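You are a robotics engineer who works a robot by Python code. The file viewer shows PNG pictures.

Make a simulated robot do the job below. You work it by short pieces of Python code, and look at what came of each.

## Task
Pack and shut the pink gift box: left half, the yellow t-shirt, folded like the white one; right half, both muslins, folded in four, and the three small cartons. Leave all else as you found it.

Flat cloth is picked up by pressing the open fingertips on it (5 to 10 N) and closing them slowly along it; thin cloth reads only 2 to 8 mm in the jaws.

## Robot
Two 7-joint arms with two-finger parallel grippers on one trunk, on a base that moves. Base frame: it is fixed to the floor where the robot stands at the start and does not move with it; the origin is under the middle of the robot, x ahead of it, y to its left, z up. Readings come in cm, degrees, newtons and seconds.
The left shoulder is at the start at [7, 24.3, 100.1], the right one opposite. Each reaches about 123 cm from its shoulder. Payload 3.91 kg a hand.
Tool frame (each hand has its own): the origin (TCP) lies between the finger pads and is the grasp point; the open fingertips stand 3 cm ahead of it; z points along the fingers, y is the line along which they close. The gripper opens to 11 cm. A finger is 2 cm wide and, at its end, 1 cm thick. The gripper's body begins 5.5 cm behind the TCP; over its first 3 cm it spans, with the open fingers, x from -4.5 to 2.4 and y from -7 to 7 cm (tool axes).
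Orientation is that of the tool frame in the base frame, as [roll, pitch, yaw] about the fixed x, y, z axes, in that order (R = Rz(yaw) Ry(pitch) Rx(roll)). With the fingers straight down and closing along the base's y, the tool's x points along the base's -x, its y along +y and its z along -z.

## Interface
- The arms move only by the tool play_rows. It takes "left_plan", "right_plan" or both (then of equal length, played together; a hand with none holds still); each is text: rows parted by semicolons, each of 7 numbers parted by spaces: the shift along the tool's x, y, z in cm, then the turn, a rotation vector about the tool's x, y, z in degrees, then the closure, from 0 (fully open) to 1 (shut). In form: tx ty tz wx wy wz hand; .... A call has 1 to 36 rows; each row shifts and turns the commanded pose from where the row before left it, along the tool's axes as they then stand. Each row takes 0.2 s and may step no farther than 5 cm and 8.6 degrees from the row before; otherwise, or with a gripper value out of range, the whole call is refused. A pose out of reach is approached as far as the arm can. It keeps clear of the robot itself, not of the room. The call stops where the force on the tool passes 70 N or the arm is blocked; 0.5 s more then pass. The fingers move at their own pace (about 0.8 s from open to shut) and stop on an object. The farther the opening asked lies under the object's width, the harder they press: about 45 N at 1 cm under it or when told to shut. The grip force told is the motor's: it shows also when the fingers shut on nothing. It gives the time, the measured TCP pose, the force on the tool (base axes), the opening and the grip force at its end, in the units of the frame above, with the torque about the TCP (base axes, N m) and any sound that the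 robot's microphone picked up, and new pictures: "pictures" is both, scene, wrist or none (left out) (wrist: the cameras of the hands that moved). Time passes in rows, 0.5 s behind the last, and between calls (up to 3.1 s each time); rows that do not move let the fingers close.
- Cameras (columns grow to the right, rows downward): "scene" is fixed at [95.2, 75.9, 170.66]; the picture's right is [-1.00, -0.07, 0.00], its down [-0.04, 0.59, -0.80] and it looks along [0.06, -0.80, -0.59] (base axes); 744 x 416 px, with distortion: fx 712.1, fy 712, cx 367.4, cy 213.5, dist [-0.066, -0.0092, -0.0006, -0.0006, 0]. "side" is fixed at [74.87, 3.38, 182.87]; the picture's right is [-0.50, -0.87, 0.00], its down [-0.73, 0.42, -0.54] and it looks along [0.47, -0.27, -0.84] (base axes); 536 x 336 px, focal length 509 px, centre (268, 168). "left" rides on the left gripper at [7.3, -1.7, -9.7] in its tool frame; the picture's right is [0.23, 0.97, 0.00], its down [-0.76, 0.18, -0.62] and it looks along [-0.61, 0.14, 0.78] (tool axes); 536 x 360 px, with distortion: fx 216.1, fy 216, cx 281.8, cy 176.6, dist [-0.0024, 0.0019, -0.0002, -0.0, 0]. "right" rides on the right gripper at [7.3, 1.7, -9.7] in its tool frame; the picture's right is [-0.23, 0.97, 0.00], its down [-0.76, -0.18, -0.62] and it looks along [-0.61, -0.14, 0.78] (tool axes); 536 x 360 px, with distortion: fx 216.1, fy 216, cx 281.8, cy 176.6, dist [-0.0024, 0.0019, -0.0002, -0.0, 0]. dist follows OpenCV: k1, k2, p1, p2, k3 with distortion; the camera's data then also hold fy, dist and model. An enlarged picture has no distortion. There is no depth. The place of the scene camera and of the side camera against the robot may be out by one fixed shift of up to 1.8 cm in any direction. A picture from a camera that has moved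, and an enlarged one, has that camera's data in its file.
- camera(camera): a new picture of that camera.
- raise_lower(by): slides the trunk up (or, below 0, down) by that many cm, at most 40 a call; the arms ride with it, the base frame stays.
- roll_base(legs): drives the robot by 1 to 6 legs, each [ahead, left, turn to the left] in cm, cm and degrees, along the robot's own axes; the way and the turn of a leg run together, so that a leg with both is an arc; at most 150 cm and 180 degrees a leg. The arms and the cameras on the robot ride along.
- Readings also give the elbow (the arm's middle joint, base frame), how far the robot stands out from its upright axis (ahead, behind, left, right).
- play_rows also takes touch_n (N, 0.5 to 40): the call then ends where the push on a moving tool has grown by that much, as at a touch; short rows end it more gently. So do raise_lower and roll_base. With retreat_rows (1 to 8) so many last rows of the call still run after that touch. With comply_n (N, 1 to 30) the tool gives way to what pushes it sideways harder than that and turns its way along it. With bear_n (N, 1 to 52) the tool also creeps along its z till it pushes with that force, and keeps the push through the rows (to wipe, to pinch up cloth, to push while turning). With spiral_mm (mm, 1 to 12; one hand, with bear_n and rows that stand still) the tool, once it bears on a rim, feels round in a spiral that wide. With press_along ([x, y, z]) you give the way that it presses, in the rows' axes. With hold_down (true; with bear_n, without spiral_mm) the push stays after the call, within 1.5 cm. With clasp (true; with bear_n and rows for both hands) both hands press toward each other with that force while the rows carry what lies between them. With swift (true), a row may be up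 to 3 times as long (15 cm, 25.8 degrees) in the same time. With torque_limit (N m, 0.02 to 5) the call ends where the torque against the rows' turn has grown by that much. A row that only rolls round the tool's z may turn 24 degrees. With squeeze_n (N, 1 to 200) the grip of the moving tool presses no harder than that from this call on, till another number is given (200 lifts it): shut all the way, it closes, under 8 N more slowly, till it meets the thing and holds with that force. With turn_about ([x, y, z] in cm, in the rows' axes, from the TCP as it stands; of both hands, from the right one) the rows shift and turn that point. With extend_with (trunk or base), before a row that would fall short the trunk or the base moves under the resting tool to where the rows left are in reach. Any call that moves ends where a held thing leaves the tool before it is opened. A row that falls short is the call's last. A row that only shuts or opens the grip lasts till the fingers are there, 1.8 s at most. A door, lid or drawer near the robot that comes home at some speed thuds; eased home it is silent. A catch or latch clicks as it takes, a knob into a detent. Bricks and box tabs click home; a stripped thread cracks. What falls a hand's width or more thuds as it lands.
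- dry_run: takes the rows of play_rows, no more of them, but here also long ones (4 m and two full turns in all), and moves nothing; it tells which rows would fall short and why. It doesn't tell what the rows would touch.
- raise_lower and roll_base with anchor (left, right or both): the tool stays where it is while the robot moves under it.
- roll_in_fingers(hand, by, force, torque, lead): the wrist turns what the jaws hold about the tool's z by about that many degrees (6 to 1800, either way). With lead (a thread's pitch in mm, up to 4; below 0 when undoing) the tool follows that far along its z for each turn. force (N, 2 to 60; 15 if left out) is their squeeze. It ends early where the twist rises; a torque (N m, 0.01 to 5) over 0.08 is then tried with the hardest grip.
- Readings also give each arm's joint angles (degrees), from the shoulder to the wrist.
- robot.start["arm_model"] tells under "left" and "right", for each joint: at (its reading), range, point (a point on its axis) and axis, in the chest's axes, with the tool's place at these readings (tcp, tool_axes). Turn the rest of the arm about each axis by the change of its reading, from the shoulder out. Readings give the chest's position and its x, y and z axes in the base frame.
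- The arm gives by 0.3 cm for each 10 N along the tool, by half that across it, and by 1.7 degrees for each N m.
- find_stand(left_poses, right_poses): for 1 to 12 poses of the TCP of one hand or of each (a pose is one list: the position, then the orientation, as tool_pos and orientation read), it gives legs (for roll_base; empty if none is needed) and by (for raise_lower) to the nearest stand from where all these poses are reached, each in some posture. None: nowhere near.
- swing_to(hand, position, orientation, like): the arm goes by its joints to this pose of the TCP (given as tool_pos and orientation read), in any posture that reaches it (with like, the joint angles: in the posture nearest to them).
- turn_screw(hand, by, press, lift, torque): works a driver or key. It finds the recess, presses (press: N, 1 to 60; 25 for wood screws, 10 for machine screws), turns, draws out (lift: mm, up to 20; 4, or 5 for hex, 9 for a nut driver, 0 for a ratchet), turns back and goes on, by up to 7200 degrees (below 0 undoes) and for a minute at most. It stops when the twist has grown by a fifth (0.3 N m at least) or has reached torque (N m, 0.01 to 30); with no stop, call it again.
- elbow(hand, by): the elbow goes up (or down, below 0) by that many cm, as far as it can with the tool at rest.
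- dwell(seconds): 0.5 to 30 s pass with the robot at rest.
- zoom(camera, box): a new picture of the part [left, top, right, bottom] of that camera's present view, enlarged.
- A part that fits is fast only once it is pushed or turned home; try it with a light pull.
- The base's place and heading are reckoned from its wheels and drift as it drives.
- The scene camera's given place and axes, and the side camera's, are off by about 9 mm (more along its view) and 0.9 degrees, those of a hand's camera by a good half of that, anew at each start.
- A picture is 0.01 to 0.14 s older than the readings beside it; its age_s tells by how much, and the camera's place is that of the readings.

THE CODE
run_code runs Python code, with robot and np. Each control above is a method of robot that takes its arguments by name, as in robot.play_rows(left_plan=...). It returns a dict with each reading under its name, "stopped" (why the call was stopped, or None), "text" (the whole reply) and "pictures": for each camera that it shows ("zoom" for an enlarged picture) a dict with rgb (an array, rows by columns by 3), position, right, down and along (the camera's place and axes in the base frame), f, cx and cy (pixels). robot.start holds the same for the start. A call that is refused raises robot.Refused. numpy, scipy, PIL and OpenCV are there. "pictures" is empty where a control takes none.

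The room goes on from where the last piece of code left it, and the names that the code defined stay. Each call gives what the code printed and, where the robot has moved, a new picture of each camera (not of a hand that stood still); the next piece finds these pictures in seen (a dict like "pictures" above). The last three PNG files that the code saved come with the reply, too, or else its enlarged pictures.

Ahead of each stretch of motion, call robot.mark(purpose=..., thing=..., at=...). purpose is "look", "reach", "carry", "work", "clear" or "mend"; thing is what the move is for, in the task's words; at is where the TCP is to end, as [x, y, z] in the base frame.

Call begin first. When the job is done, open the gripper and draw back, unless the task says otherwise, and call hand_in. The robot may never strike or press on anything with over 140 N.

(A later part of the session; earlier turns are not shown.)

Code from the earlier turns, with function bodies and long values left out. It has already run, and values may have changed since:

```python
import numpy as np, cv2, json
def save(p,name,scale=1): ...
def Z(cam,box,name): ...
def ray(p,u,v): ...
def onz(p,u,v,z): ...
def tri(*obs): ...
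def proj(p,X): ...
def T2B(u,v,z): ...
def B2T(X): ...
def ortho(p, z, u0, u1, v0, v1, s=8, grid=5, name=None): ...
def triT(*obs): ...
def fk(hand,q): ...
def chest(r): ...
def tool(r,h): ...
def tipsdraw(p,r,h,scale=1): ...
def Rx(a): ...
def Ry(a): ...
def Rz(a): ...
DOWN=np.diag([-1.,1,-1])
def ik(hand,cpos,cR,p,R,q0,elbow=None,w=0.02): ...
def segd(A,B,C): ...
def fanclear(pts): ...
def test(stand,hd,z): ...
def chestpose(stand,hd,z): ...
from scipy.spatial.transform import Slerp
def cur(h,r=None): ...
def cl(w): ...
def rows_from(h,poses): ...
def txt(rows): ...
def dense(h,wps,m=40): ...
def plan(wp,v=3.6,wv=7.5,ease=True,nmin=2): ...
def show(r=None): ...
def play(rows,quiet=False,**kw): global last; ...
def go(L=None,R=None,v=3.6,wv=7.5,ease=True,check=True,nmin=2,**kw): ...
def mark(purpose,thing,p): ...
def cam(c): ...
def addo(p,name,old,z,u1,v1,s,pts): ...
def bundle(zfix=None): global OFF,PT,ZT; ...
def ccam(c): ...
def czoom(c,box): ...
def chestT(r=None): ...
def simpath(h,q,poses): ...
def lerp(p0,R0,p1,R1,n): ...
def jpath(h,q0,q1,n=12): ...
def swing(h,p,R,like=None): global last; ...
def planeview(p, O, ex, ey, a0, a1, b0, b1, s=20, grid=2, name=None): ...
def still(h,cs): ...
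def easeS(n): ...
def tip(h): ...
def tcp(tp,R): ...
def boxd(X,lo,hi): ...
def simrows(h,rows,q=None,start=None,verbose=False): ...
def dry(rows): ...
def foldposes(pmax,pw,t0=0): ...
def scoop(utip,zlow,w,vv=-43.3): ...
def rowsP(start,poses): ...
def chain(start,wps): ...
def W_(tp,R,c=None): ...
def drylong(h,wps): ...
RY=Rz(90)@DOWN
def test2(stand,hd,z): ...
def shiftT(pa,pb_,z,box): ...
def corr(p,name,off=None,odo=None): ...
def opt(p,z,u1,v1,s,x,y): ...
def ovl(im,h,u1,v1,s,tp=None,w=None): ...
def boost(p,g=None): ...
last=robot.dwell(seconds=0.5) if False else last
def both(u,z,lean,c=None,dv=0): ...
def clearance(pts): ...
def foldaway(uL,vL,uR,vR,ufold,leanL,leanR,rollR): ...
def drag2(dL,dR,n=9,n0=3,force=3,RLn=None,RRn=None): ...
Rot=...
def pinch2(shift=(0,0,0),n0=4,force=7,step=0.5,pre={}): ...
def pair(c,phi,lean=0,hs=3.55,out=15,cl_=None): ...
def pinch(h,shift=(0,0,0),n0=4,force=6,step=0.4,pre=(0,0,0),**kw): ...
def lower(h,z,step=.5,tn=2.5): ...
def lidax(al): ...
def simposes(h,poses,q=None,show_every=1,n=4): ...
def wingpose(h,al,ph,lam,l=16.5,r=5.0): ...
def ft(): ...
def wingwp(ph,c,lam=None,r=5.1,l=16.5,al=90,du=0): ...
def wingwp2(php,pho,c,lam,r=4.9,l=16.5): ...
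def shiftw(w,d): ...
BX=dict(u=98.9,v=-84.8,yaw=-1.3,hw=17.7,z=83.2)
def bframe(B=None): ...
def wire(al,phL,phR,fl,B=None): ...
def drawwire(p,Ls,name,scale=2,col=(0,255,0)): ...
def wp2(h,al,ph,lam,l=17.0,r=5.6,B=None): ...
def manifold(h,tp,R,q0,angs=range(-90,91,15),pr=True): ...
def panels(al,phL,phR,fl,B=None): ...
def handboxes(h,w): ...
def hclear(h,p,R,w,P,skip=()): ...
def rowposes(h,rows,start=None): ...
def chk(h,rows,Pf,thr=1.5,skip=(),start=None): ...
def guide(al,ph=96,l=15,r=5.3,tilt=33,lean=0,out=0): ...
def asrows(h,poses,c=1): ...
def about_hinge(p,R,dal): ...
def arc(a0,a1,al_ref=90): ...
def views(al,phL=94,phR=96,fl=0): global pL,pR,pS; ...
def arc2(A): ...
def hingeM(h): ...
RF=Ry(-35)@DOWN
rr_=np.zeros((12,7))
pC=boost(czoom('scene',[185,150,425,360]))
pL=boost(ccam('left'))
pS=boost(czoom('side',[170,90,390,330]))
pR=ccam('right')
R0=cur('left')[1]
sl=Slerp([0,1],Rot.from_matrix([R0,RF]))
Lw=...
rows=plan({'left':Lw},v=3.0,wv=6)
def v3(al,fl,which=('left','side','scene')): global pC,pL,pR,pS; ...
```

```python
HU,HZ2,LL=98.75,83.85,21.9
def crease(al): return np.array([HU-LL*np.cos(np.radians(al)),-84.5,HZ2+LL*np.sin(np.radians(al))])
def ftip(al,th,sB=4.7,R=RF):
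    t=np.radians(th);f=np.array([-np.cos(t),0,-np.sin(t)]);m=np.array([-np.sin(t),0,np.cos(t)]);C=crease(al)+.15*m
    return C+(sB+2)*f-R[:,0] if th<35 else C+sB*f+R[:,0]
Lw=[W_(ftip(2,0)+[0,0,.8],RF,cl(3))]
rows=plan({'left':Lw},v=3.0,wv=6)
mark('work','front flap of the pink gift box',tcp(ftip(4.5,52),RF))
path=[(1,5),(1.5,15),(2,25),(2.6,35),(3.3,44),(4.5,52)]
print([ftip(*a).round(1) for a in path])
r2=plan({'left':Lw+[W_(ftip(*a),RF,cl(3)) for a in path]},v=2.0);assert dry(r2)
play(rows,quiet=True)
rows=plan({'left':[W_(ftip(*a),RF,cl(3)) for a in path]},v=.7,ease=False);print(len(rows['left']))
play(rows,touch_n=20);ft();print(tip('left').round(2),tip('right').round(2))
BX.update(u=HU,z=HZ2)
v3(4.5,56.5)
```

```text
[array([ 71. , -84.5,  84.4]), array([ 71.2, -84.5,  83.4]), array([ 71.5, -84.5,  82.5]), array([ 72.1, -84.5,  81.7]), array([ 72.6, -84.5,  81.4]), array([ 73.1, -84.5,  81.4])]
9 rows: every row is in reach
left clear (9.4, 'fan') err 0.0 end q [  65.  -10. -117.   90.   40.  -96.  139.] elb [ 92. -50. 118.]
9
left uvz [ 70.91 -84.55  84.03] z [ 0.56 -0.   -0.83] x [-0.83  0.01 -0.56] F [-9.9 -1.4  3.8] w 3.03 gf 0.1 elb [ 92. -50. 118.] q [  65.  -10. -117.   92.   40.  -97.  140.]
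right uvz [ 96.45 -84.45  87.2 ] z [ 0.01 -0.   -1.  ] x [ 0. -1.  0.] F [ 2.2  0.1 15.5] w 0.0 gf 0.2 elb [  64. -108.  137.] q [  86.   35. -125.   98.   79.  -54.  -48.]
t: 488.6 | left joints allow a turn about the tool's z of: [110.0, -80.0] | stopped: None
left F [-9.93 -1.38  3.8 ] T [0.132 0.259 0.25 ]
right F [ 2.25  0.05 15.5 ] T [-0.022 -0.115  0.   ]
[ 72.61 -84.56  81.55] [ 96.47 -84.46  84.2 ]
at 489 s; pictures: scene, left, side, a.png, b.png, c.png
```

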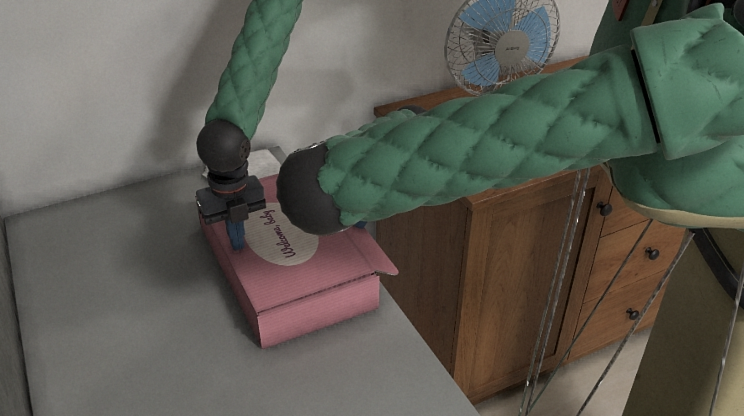

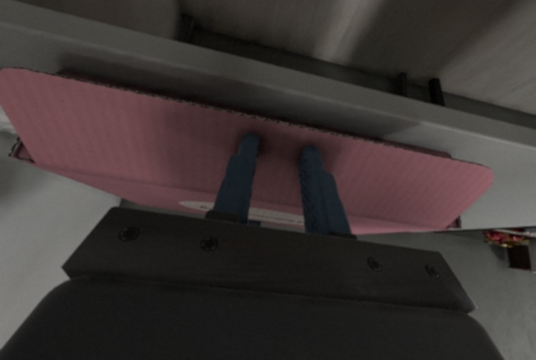

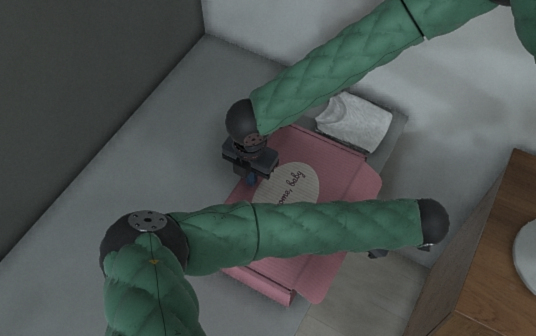

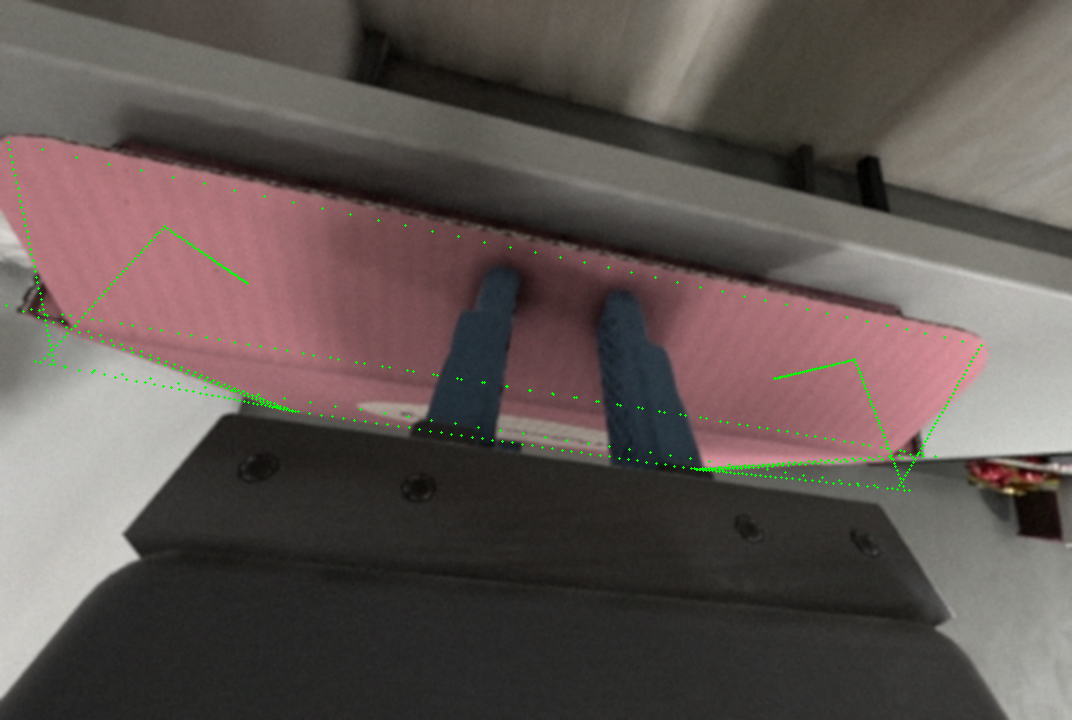

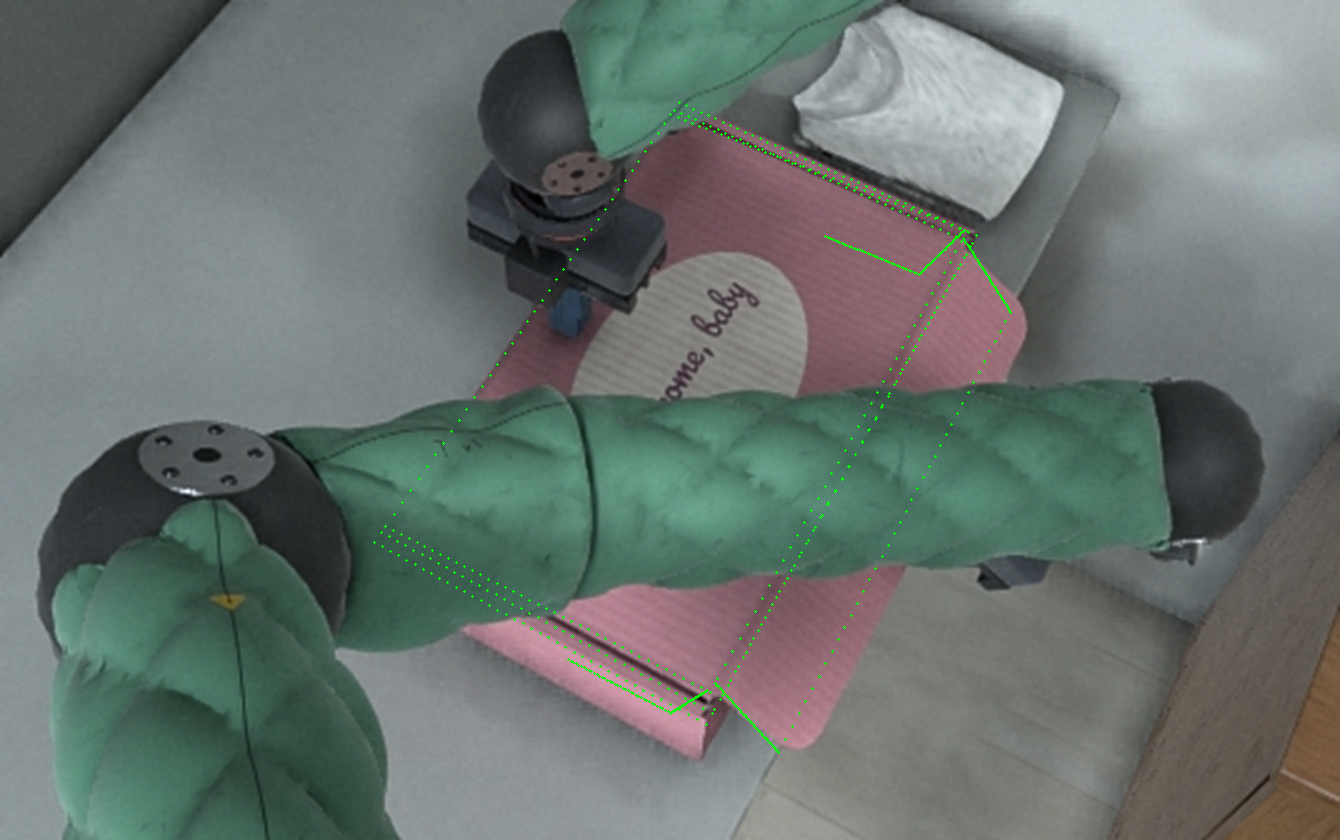

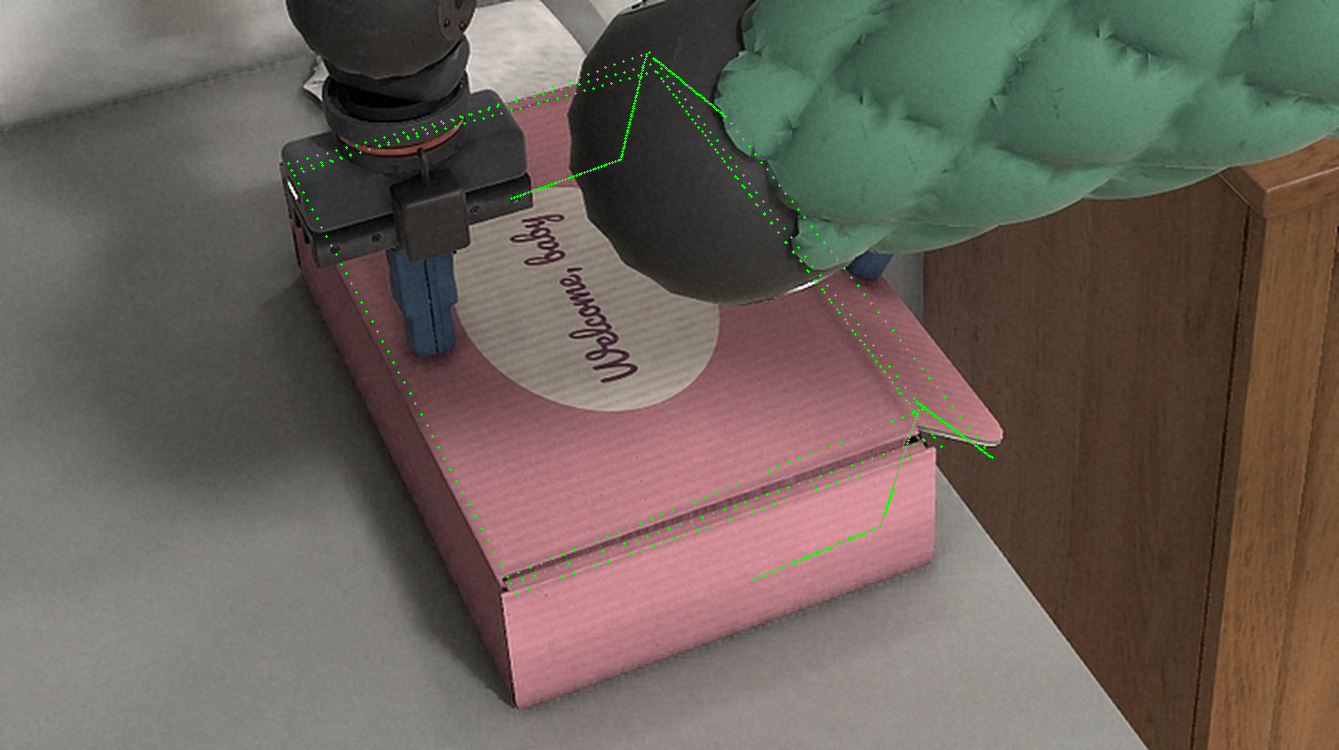

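```python
BX.update(u=99.15,z=83.85)
pZ=boost(czoom('scene',[335,235,415,305]))
drawwire(pZ,wire(1,90,90,35),'a.png',1.8)
drawwire(pL,wire(1,90,90,35),'b.png');drawwire(pS,wire(1,90,90,35),'c.png',2.5)
```

```text
at 489 s; pictures: a.png, b.png, c.png
```

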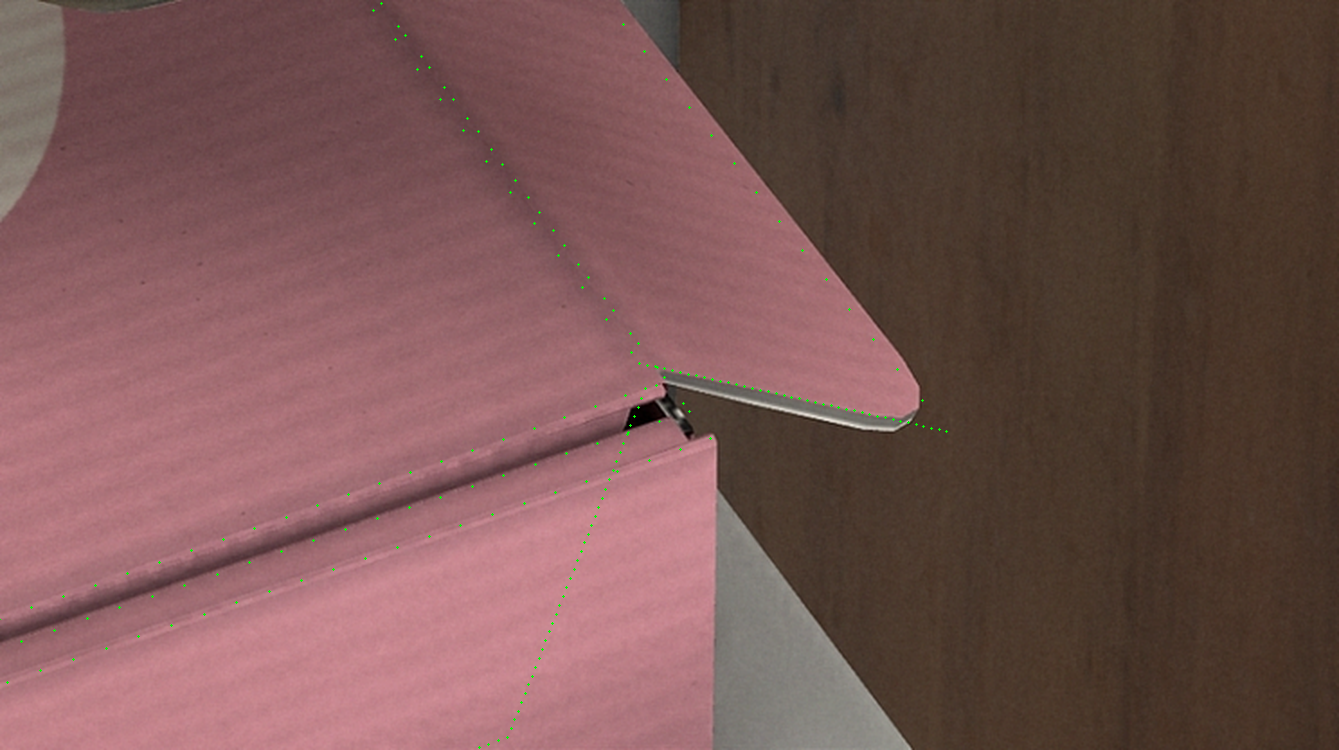

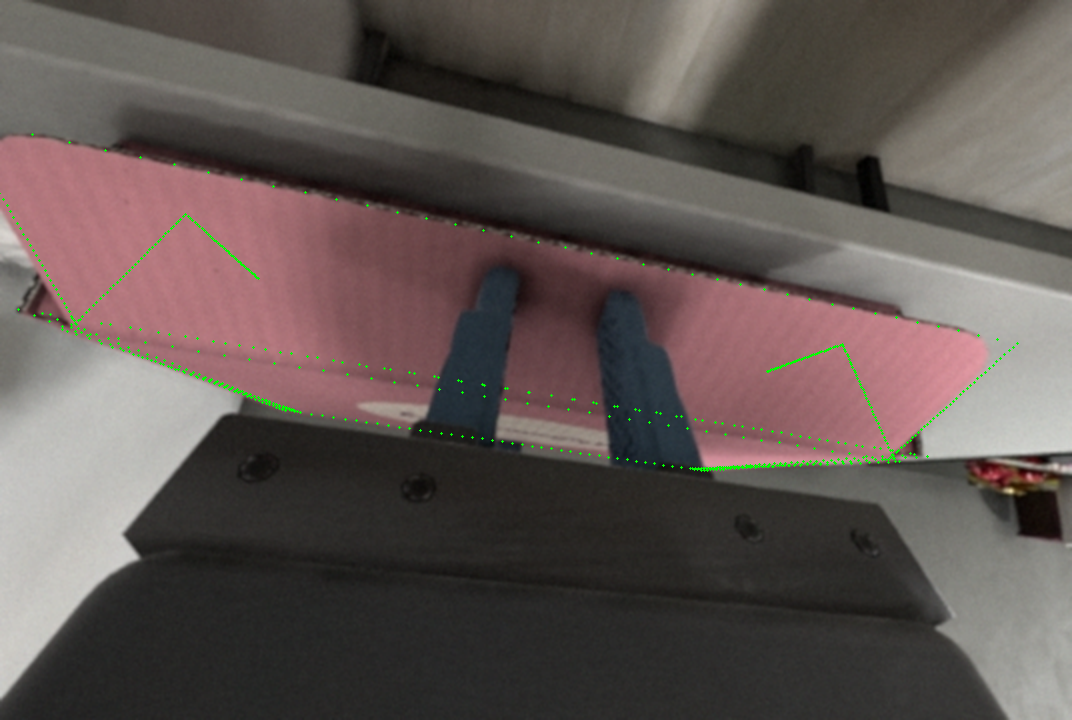

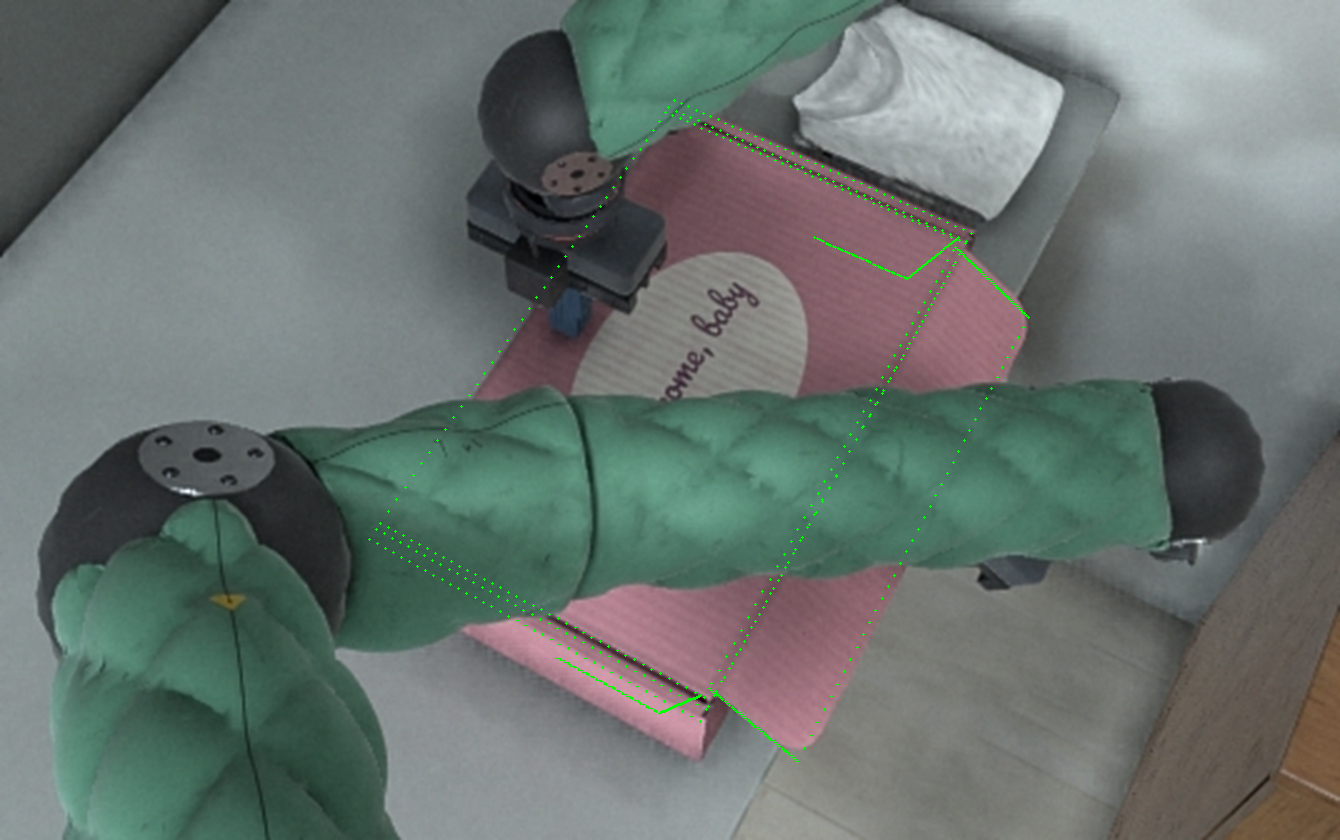

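```python
HU,HZ2,LL=99.15,83.85,22.0
def ftip2(al,th,pitch,s0=5.27):
    R=Ry(-pitch)@DOWN;t=np.radians(th);f=np.array([-np.cos(t),0,-np.sin(t)]);C=crease(al)
    return (C+(s0+1)*f-R[:,0] if th<pitch else C+(s0-1)*f+R[:,0]),R
t0=tip('left');off=t0-ftip2(1,34,34)[0];print(off.round(2))
path=[(1.3,40,41),(1.7,46,48),(2.2,52,54),(2.7,57,56),(3.3,61,56)]
Lw=[W_(ftip2(*a)[0]+off,ftip2(*a)[1],cl(3)) for a in path];print([(ftip2(*a)[0]+off).round(1) for a in path])
rows=plan({'left':Lw},v=.7,wv=3,ease=False);print(len(rows['left']))
print(dry(rows))
simposes('left',[ftip2(*a) for a in path+[(9,69,56),(22,80,50),(15,85,45)]])
```

```text
[-0.18 -0.06  0.27]
[array([ 72.9, -84.6,  81.2]), array([ 73.3, -84.6,  81. ]), array([ 73.7, -84.6,  80.8]), array([ 74.1, -84.6,  80.7]), array([ 74.4, -84.6,  80.8])]
8
8 rows: every row is in reach
left clear (5.3, 'dresser') err 0.0 end q [  64.  -17. -127.   84.   32. -108.  144.] elb [ 88. -55. 118.]
True
l 0 [ 73.1 -84.5  81. ] q [  64.  -12. -120.   89.   37. -100.  141.] err 0.0 elb [ 90. -52. 118.] wr [ 59. -85.  98.] (10.3, 'dresser')
l 1 [ 73.5 -84.5  80.7] q [  64.  -15. -123.   87.   34. -104.  143.] err 0.0 elb [ 89. -53. 118.] wr [ 57. -85.  95.] (7.7, 'dresser')
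l 2 [ 73.9 -84.5  80.6] q [  64.  -17. -126.   85.   32. -107.  144.] err 0.0 elb [ 88. -54. 118.] wr [ 56. -85.  93.] (5.5, 'dresser')
l 3 [ 74.3 -84.5  80.5] q [  64.  -17. -127.   84.   32. -107.  144.] err 0.0 elb [ 87. -55. 118.] wr [ 56. -85.  93.] (5.0, 'dresser')
l 4 [ 74.6 -84.5  80.6] q [  64.  -17. -127.   84.   32. -107.  144.] err 0.0 elb [ 88. -55. 118.] wr [ 56. -85.  93.] (5.0, 'dresser')
l 5 [ 75.3 -84.5  82.5] q [  66.  -16. -126.   86.   32. -108.  144.] err 0.0 elb [ 89. -54. 119.] wr [ 57. -85.  95.] (5.7, 'dresser')
l 6 [ 77.4 -84.5  87.1] q [  70.  -12. -120.   92.   36. -106.  141.] err 0.0 elb [ 93. -52. 122.] wr [ 61. -85. 101.] (8.9, 'dresser')
l 7 [ 76.8 -84.5  84.6] q [  68.  -11. -119.   91.   37. -102.  140.] err 0.0 elb [ 93. -51. 121.] wr [ 61. -85. 100.] (12.0, 'fan')
at 489 s; pictures: scene, side
```

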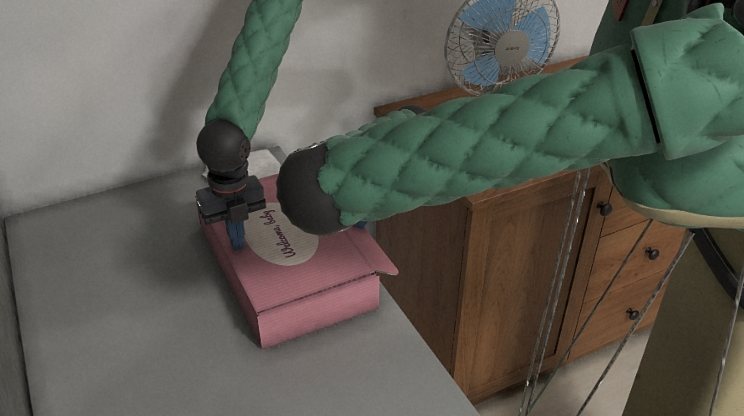

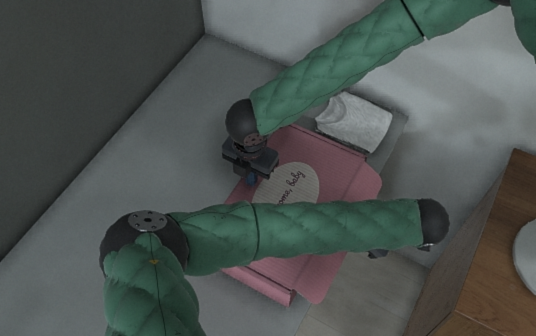

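```python
mark('work','front flap of the pink gift box',Lw[-1][0])
play(rows,touch_n=16);ft();print(tip('left').round(2),tip('right').round(2))
def v4(al,fl):
    global pZ,pL,pS
    Ls=wire(al,90,90,fl)
    pZ=boost(czoom('scene',[325,225,415,315]));drawwire(pZ,Ls,'a.png',1.6)
    pL=boost(ccam('left'));drawwire(pL,Ls,'b.png')
    pS=boost(czoom('side',[170,90,390,330]));drawwire(pS,Ls,'c.png',2.5)
v4(3.3,64)
```

```text
left uvz [ 71.82 -84.57  82.43] z [ 0.83  0.   -0.56] x [-0.56  0.   -0.83] F [-10.6  -1.    4.5] w 3.03 gf 0.1 elb [ 88. -53. 117.] q [  62.  -16. -124.   85.   29. -110.  143.]
right uvz [ 96.48 -84.42  87.24] z [ 0.01 -0.   -1.  ] x [ 0. -1.  0.] F [ 2.6 -0.2 16.7] w 0.0 gf 0.1 elb [  64. -108.  137.] q [  86.   35. -125.   98.   79.  -54.  -48.]
t: 490.7 | left joints allow a turn about the tool's z of: [50.0, -70.0] | stopped: None
left F [-10.62  -0.97   4.5 ] T [-0.029  0.204 -0.03 ]
right F [ 2.59 -0.16 16.7 ] T [-0.019 -0.129 -0.02 ]
[ 74.31 -84.56  80.75] [ 96.5  -84.43  84.24]
at 491 s; pictures: scene, left, side, a.png, b.png, c.png
```

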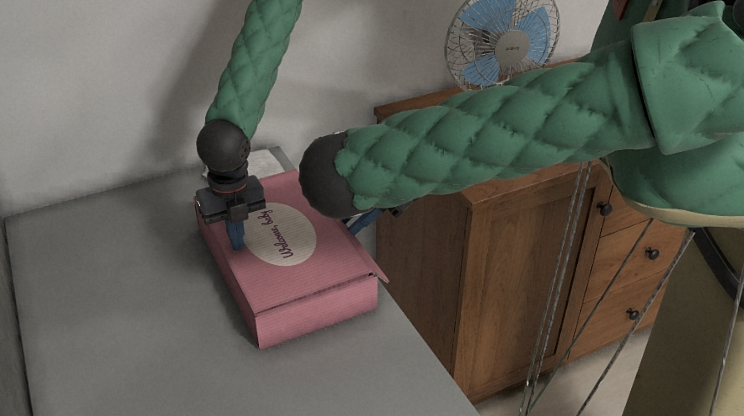

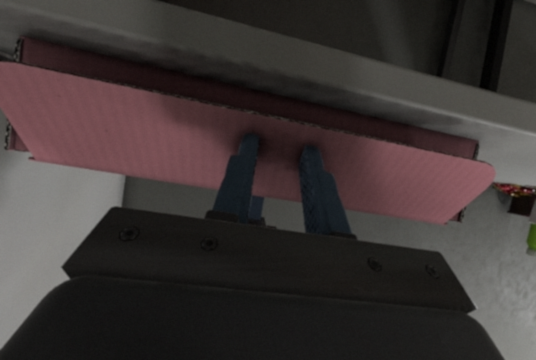

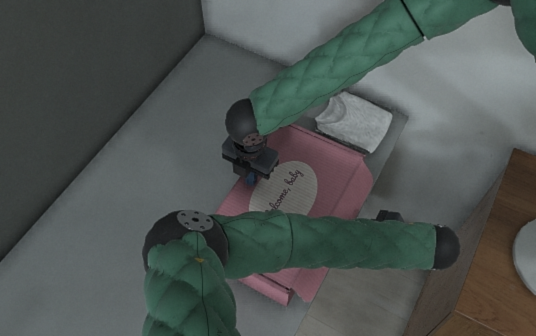

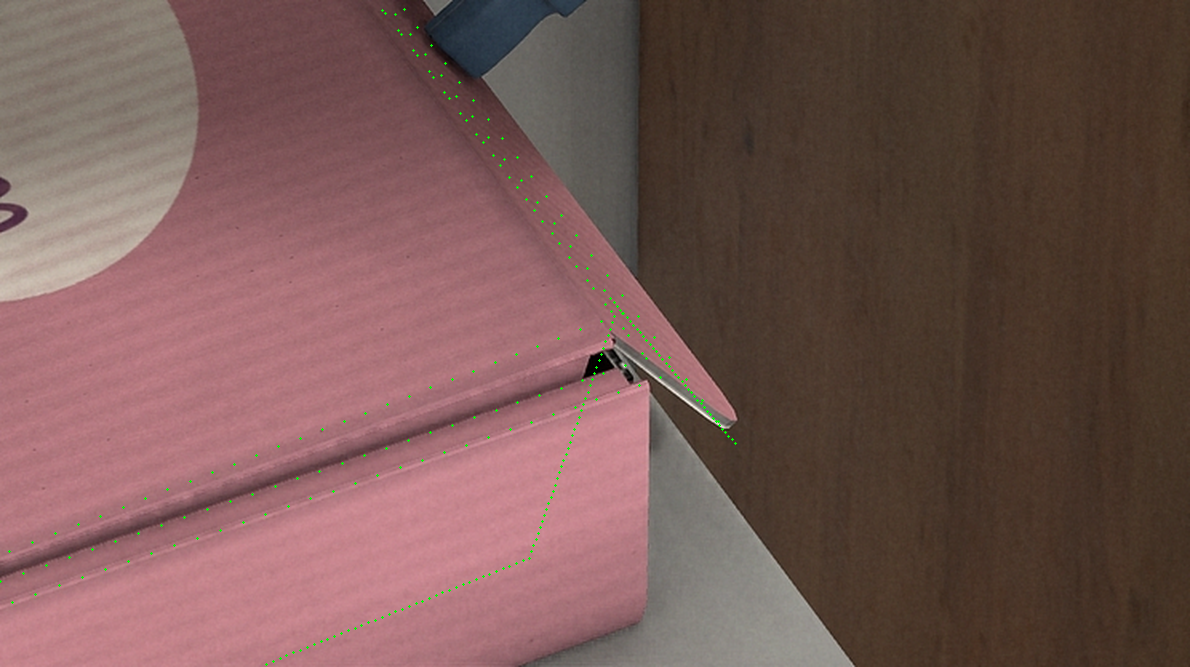

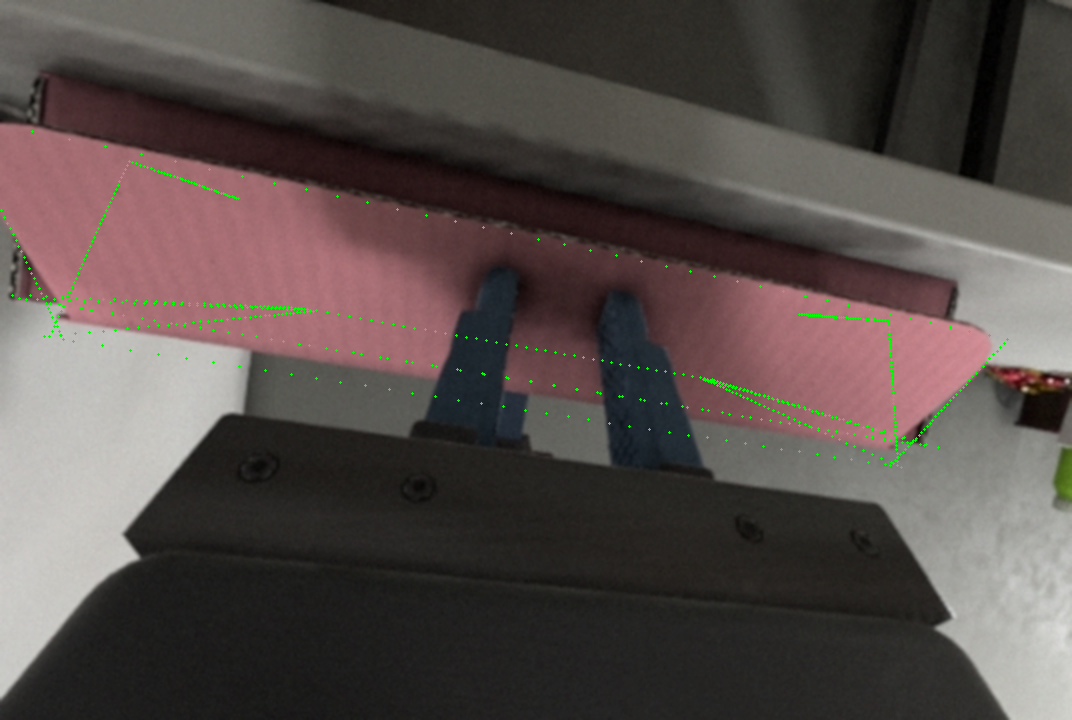

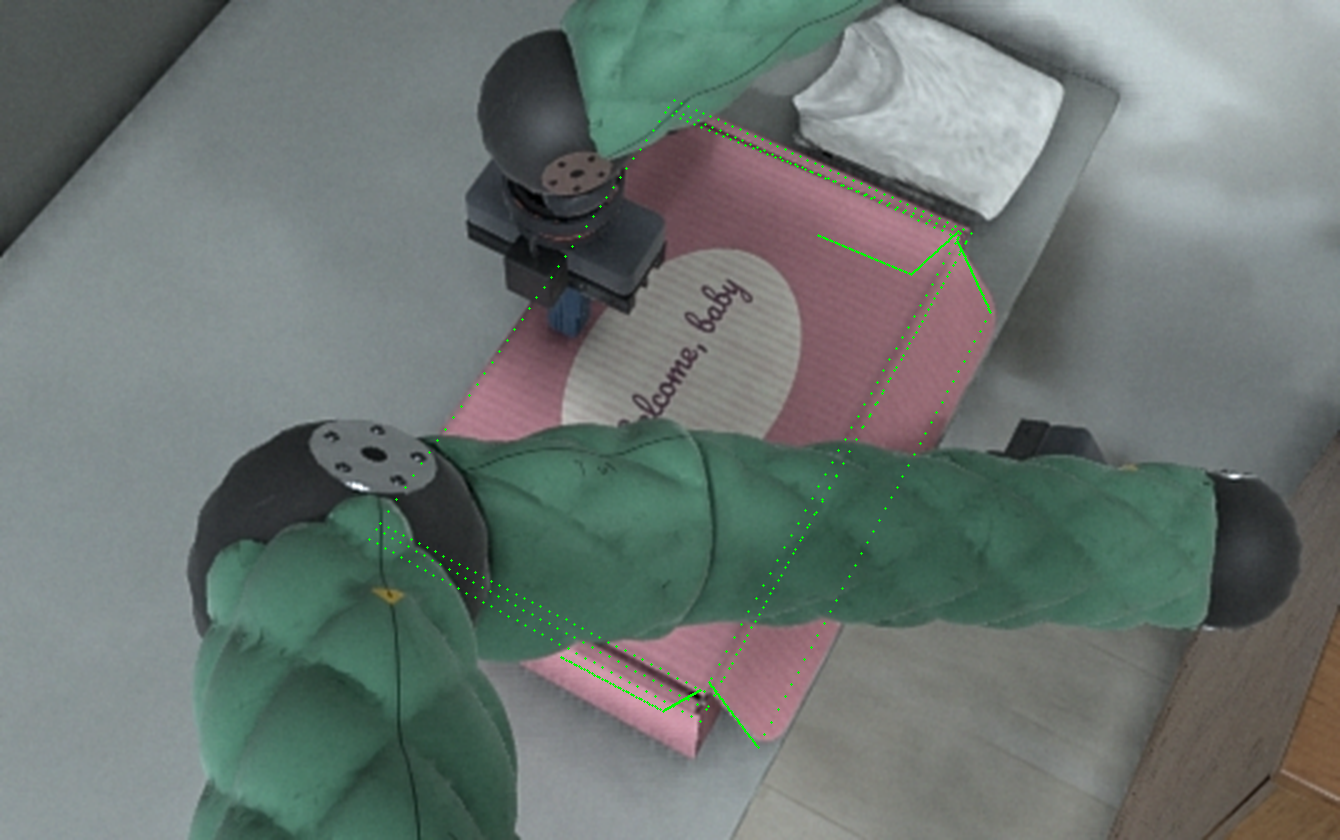

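```python
Rr=cur('right')[1]
Rw=[W_((96.8,-84.45,85.7),RY,1),W_((100,-84.45,86.0),RY,1),W_((102.1,-84.45,85.0),RY,1),W_((102.1,-84.45,82.9),RY,1),W_((101.5,-84.45,82.9),RY,1)]
rows=plan({'right':Rw},v=1.4);print(len(rows['right']))
assert dry(rows)
mark('reach','back wall of the pink gift box',(101,-84.45,85.6))
play(rows);ft();print(tip('left').round(2),tip('right').round(2))
pR=boost(ccam('right'));drawwire(pR,wire(2,90,90,54,dict(BX,u=99.55)),'a.png')
pC=boost(czoom('scene',[185,150,425,360]));drawwire(pC,wire(2,90,90,54,dict(BX,u=99.55)),'b.png',1.8)
```

```text
9
9 rows: every row is in reach
right clear (12.0, 'wall') err 0.0 end q [  83.   31. -123.   88.   84.  -54.  -54.] elb [  67. -105.  135.]
left uvz [ 72.23 -84.53  82.48] z [ 0.83  0.   -0.55] x [-0.55 -0.   -0.83] F [-2.9 -0.9  6.8] w 3.06 gf 0.2 elb [ 88. -53. 117.] q [  63.  -16. -125.   85.   28. -110.  143.]
right uvz [101.52 -84.48  85.37] z [-0.  0. -1.] x [ 0. -1. -0.] F [5.  0.3 0.7] w 0.0 gf 0.1 elb [  67. -105.  135.] q [  83.   31. -122.   90.   82.  -54.  -52.]
t: 492.8 | right joints allow a turn about the tool's z of: [230.0, -110.0] | stopped: None
left F [-2.9  -0.94  6.8 ] T [-0.079 -0.034 -0.03 ]
right F [4.96 0.29 0.7 ] T [-0.118 -0.197 -0.01 ]
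[ 74.73 -84.53  80.83] [101.51 -84.48  82.37]
at 493 s; pictures: scene, right, left, side, a.png, b.png
```

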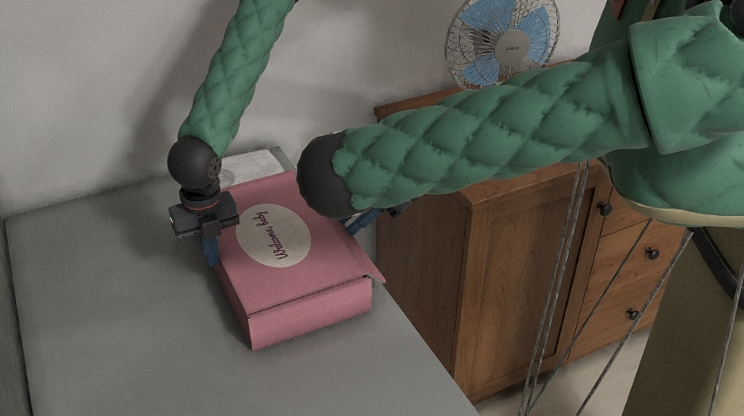

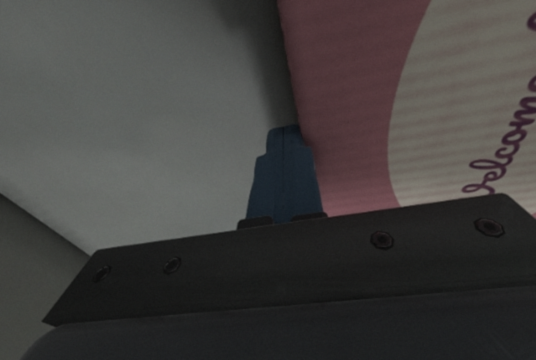

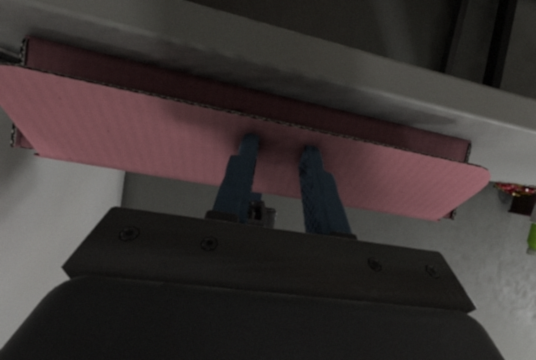

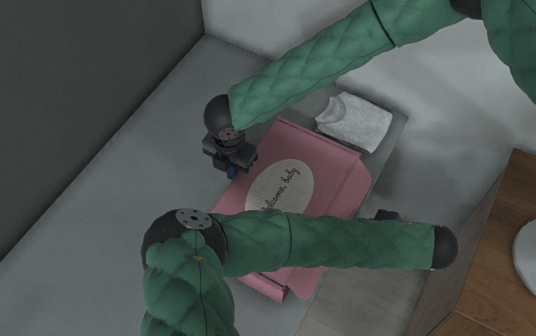

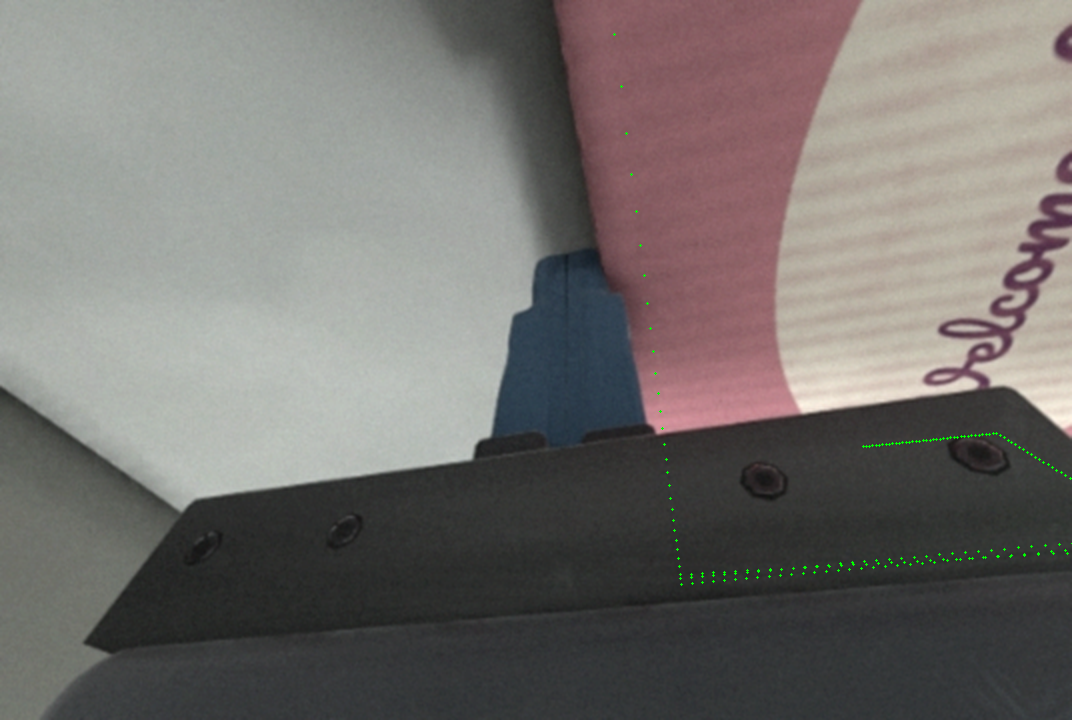

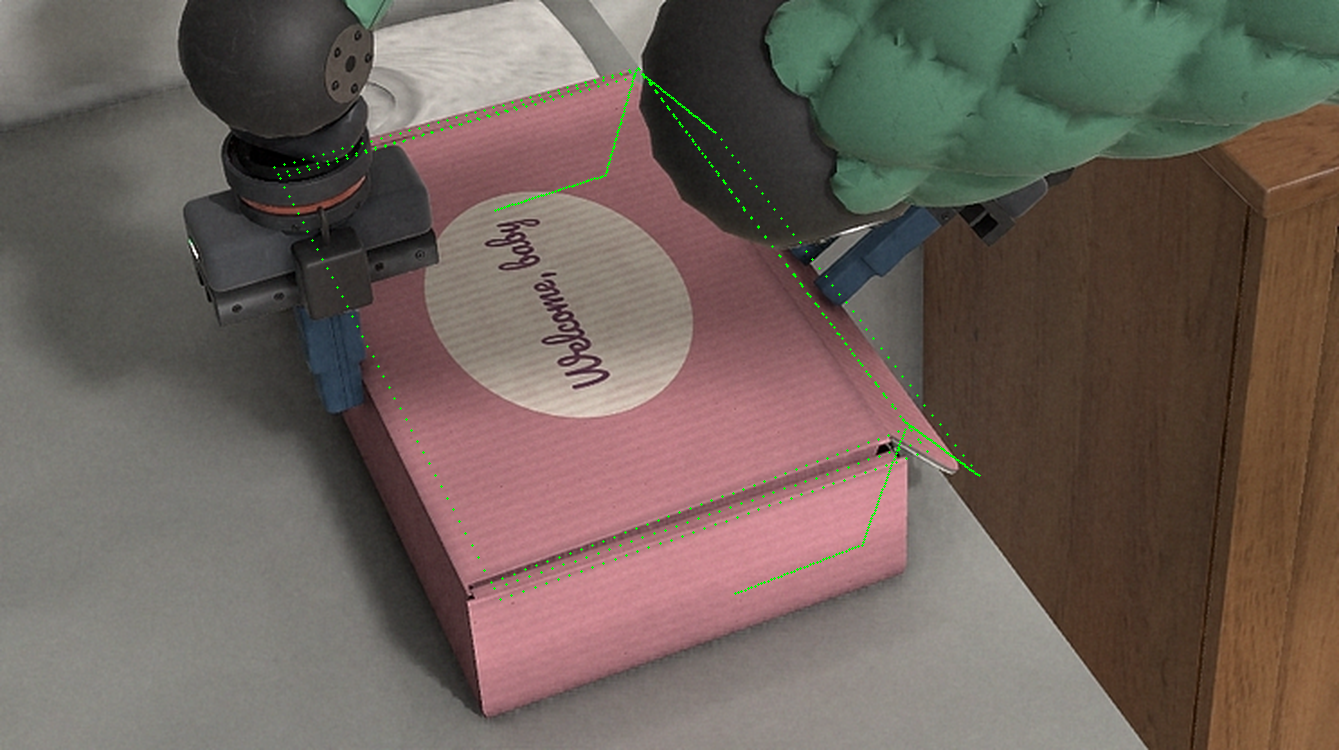

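```python
HU=100.35;BX.update(u=100.35,yaw=-.8)
t0=tip('left');off=t0-ftip2(1.5,46.5,56,5.06)[0];print(off.round(2))
path=[(1.8,52,56),(2.6,57,56),(4,62,56),(6.5,66,56),(10,69.5,56)]
ex=[.2,.4,.5,.55,.55]
Lw=[W_(ftip2(*a,5.06)[0]+off+[e_,0,0],ftip2(*a)[1],cl(3)) for a,e_ in zip(path,ex)];print([(p+3*R[:,2]).round(1) for p,R,c in Lw])
rows=plan({'left':Lw},v=.6,wv=3,ease=False);print(len(rows['left']))
assert dry(rows)
mark('work','front flap of the pink gift box',Lw[-1][0])
play(rows,touch_n=24);ft();print(tip('left').round(2),tip('right').round(2))
v4(10,79.5)
```

```text
[-0.01 -0.03 -0.03]
[array([ 75.4, -84.5,  80.6]), array([ 76. , -84.5,  80.6]), array([ 76.4, -84.5,  80.9]), array([ 76.8, -84.5,  81.8]), array([ 77.2, -84.5,  83. ])]
7
7 rows: every row is in reach
left clear (5.7, 'dresser') err 0.0 end q [  65.  -14. -123.   87.   29. -108.  141.] elb [ 90. -53. 118.]
left uvz [ 74.3  -84.56  84.56] z [ 0.83 -0.   -0.56] x [-0.56  0.   -0.83] F [-12.4   0.1   0.5] w 3.06 gf 0.0 elb [ 90. -53. 119.] q [  65.  -14. -123.   88.   29. -109.  142.]
right uvz [101.69 -84.45  85.33] z [ 0.01  0.   -1.  ] x [ 0. -1. -0.] F [12.2  0.6 -0.4] w 0.0 gf 0.0 elb [  67. -105.  135.] q [  84.   31. -123.   90.   83.  -53.  -52.]
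t: 494.9 | left joints allow a turn about the tool's z of: [70.0, -80.0] | stopped: None
left F [-12.42   0.11   0.5 ] T [ 0.041  0.127 -0.05 ]
right F [12.16  0.63 -0.4 ] T [ 0.041 -0.34  -0.01 ]
[ 76.78 -84.57  82.87] [101.71 -84.44  82.33]
at 495 s; pictures: scene, left, side, a.png, b.png, c.png
```

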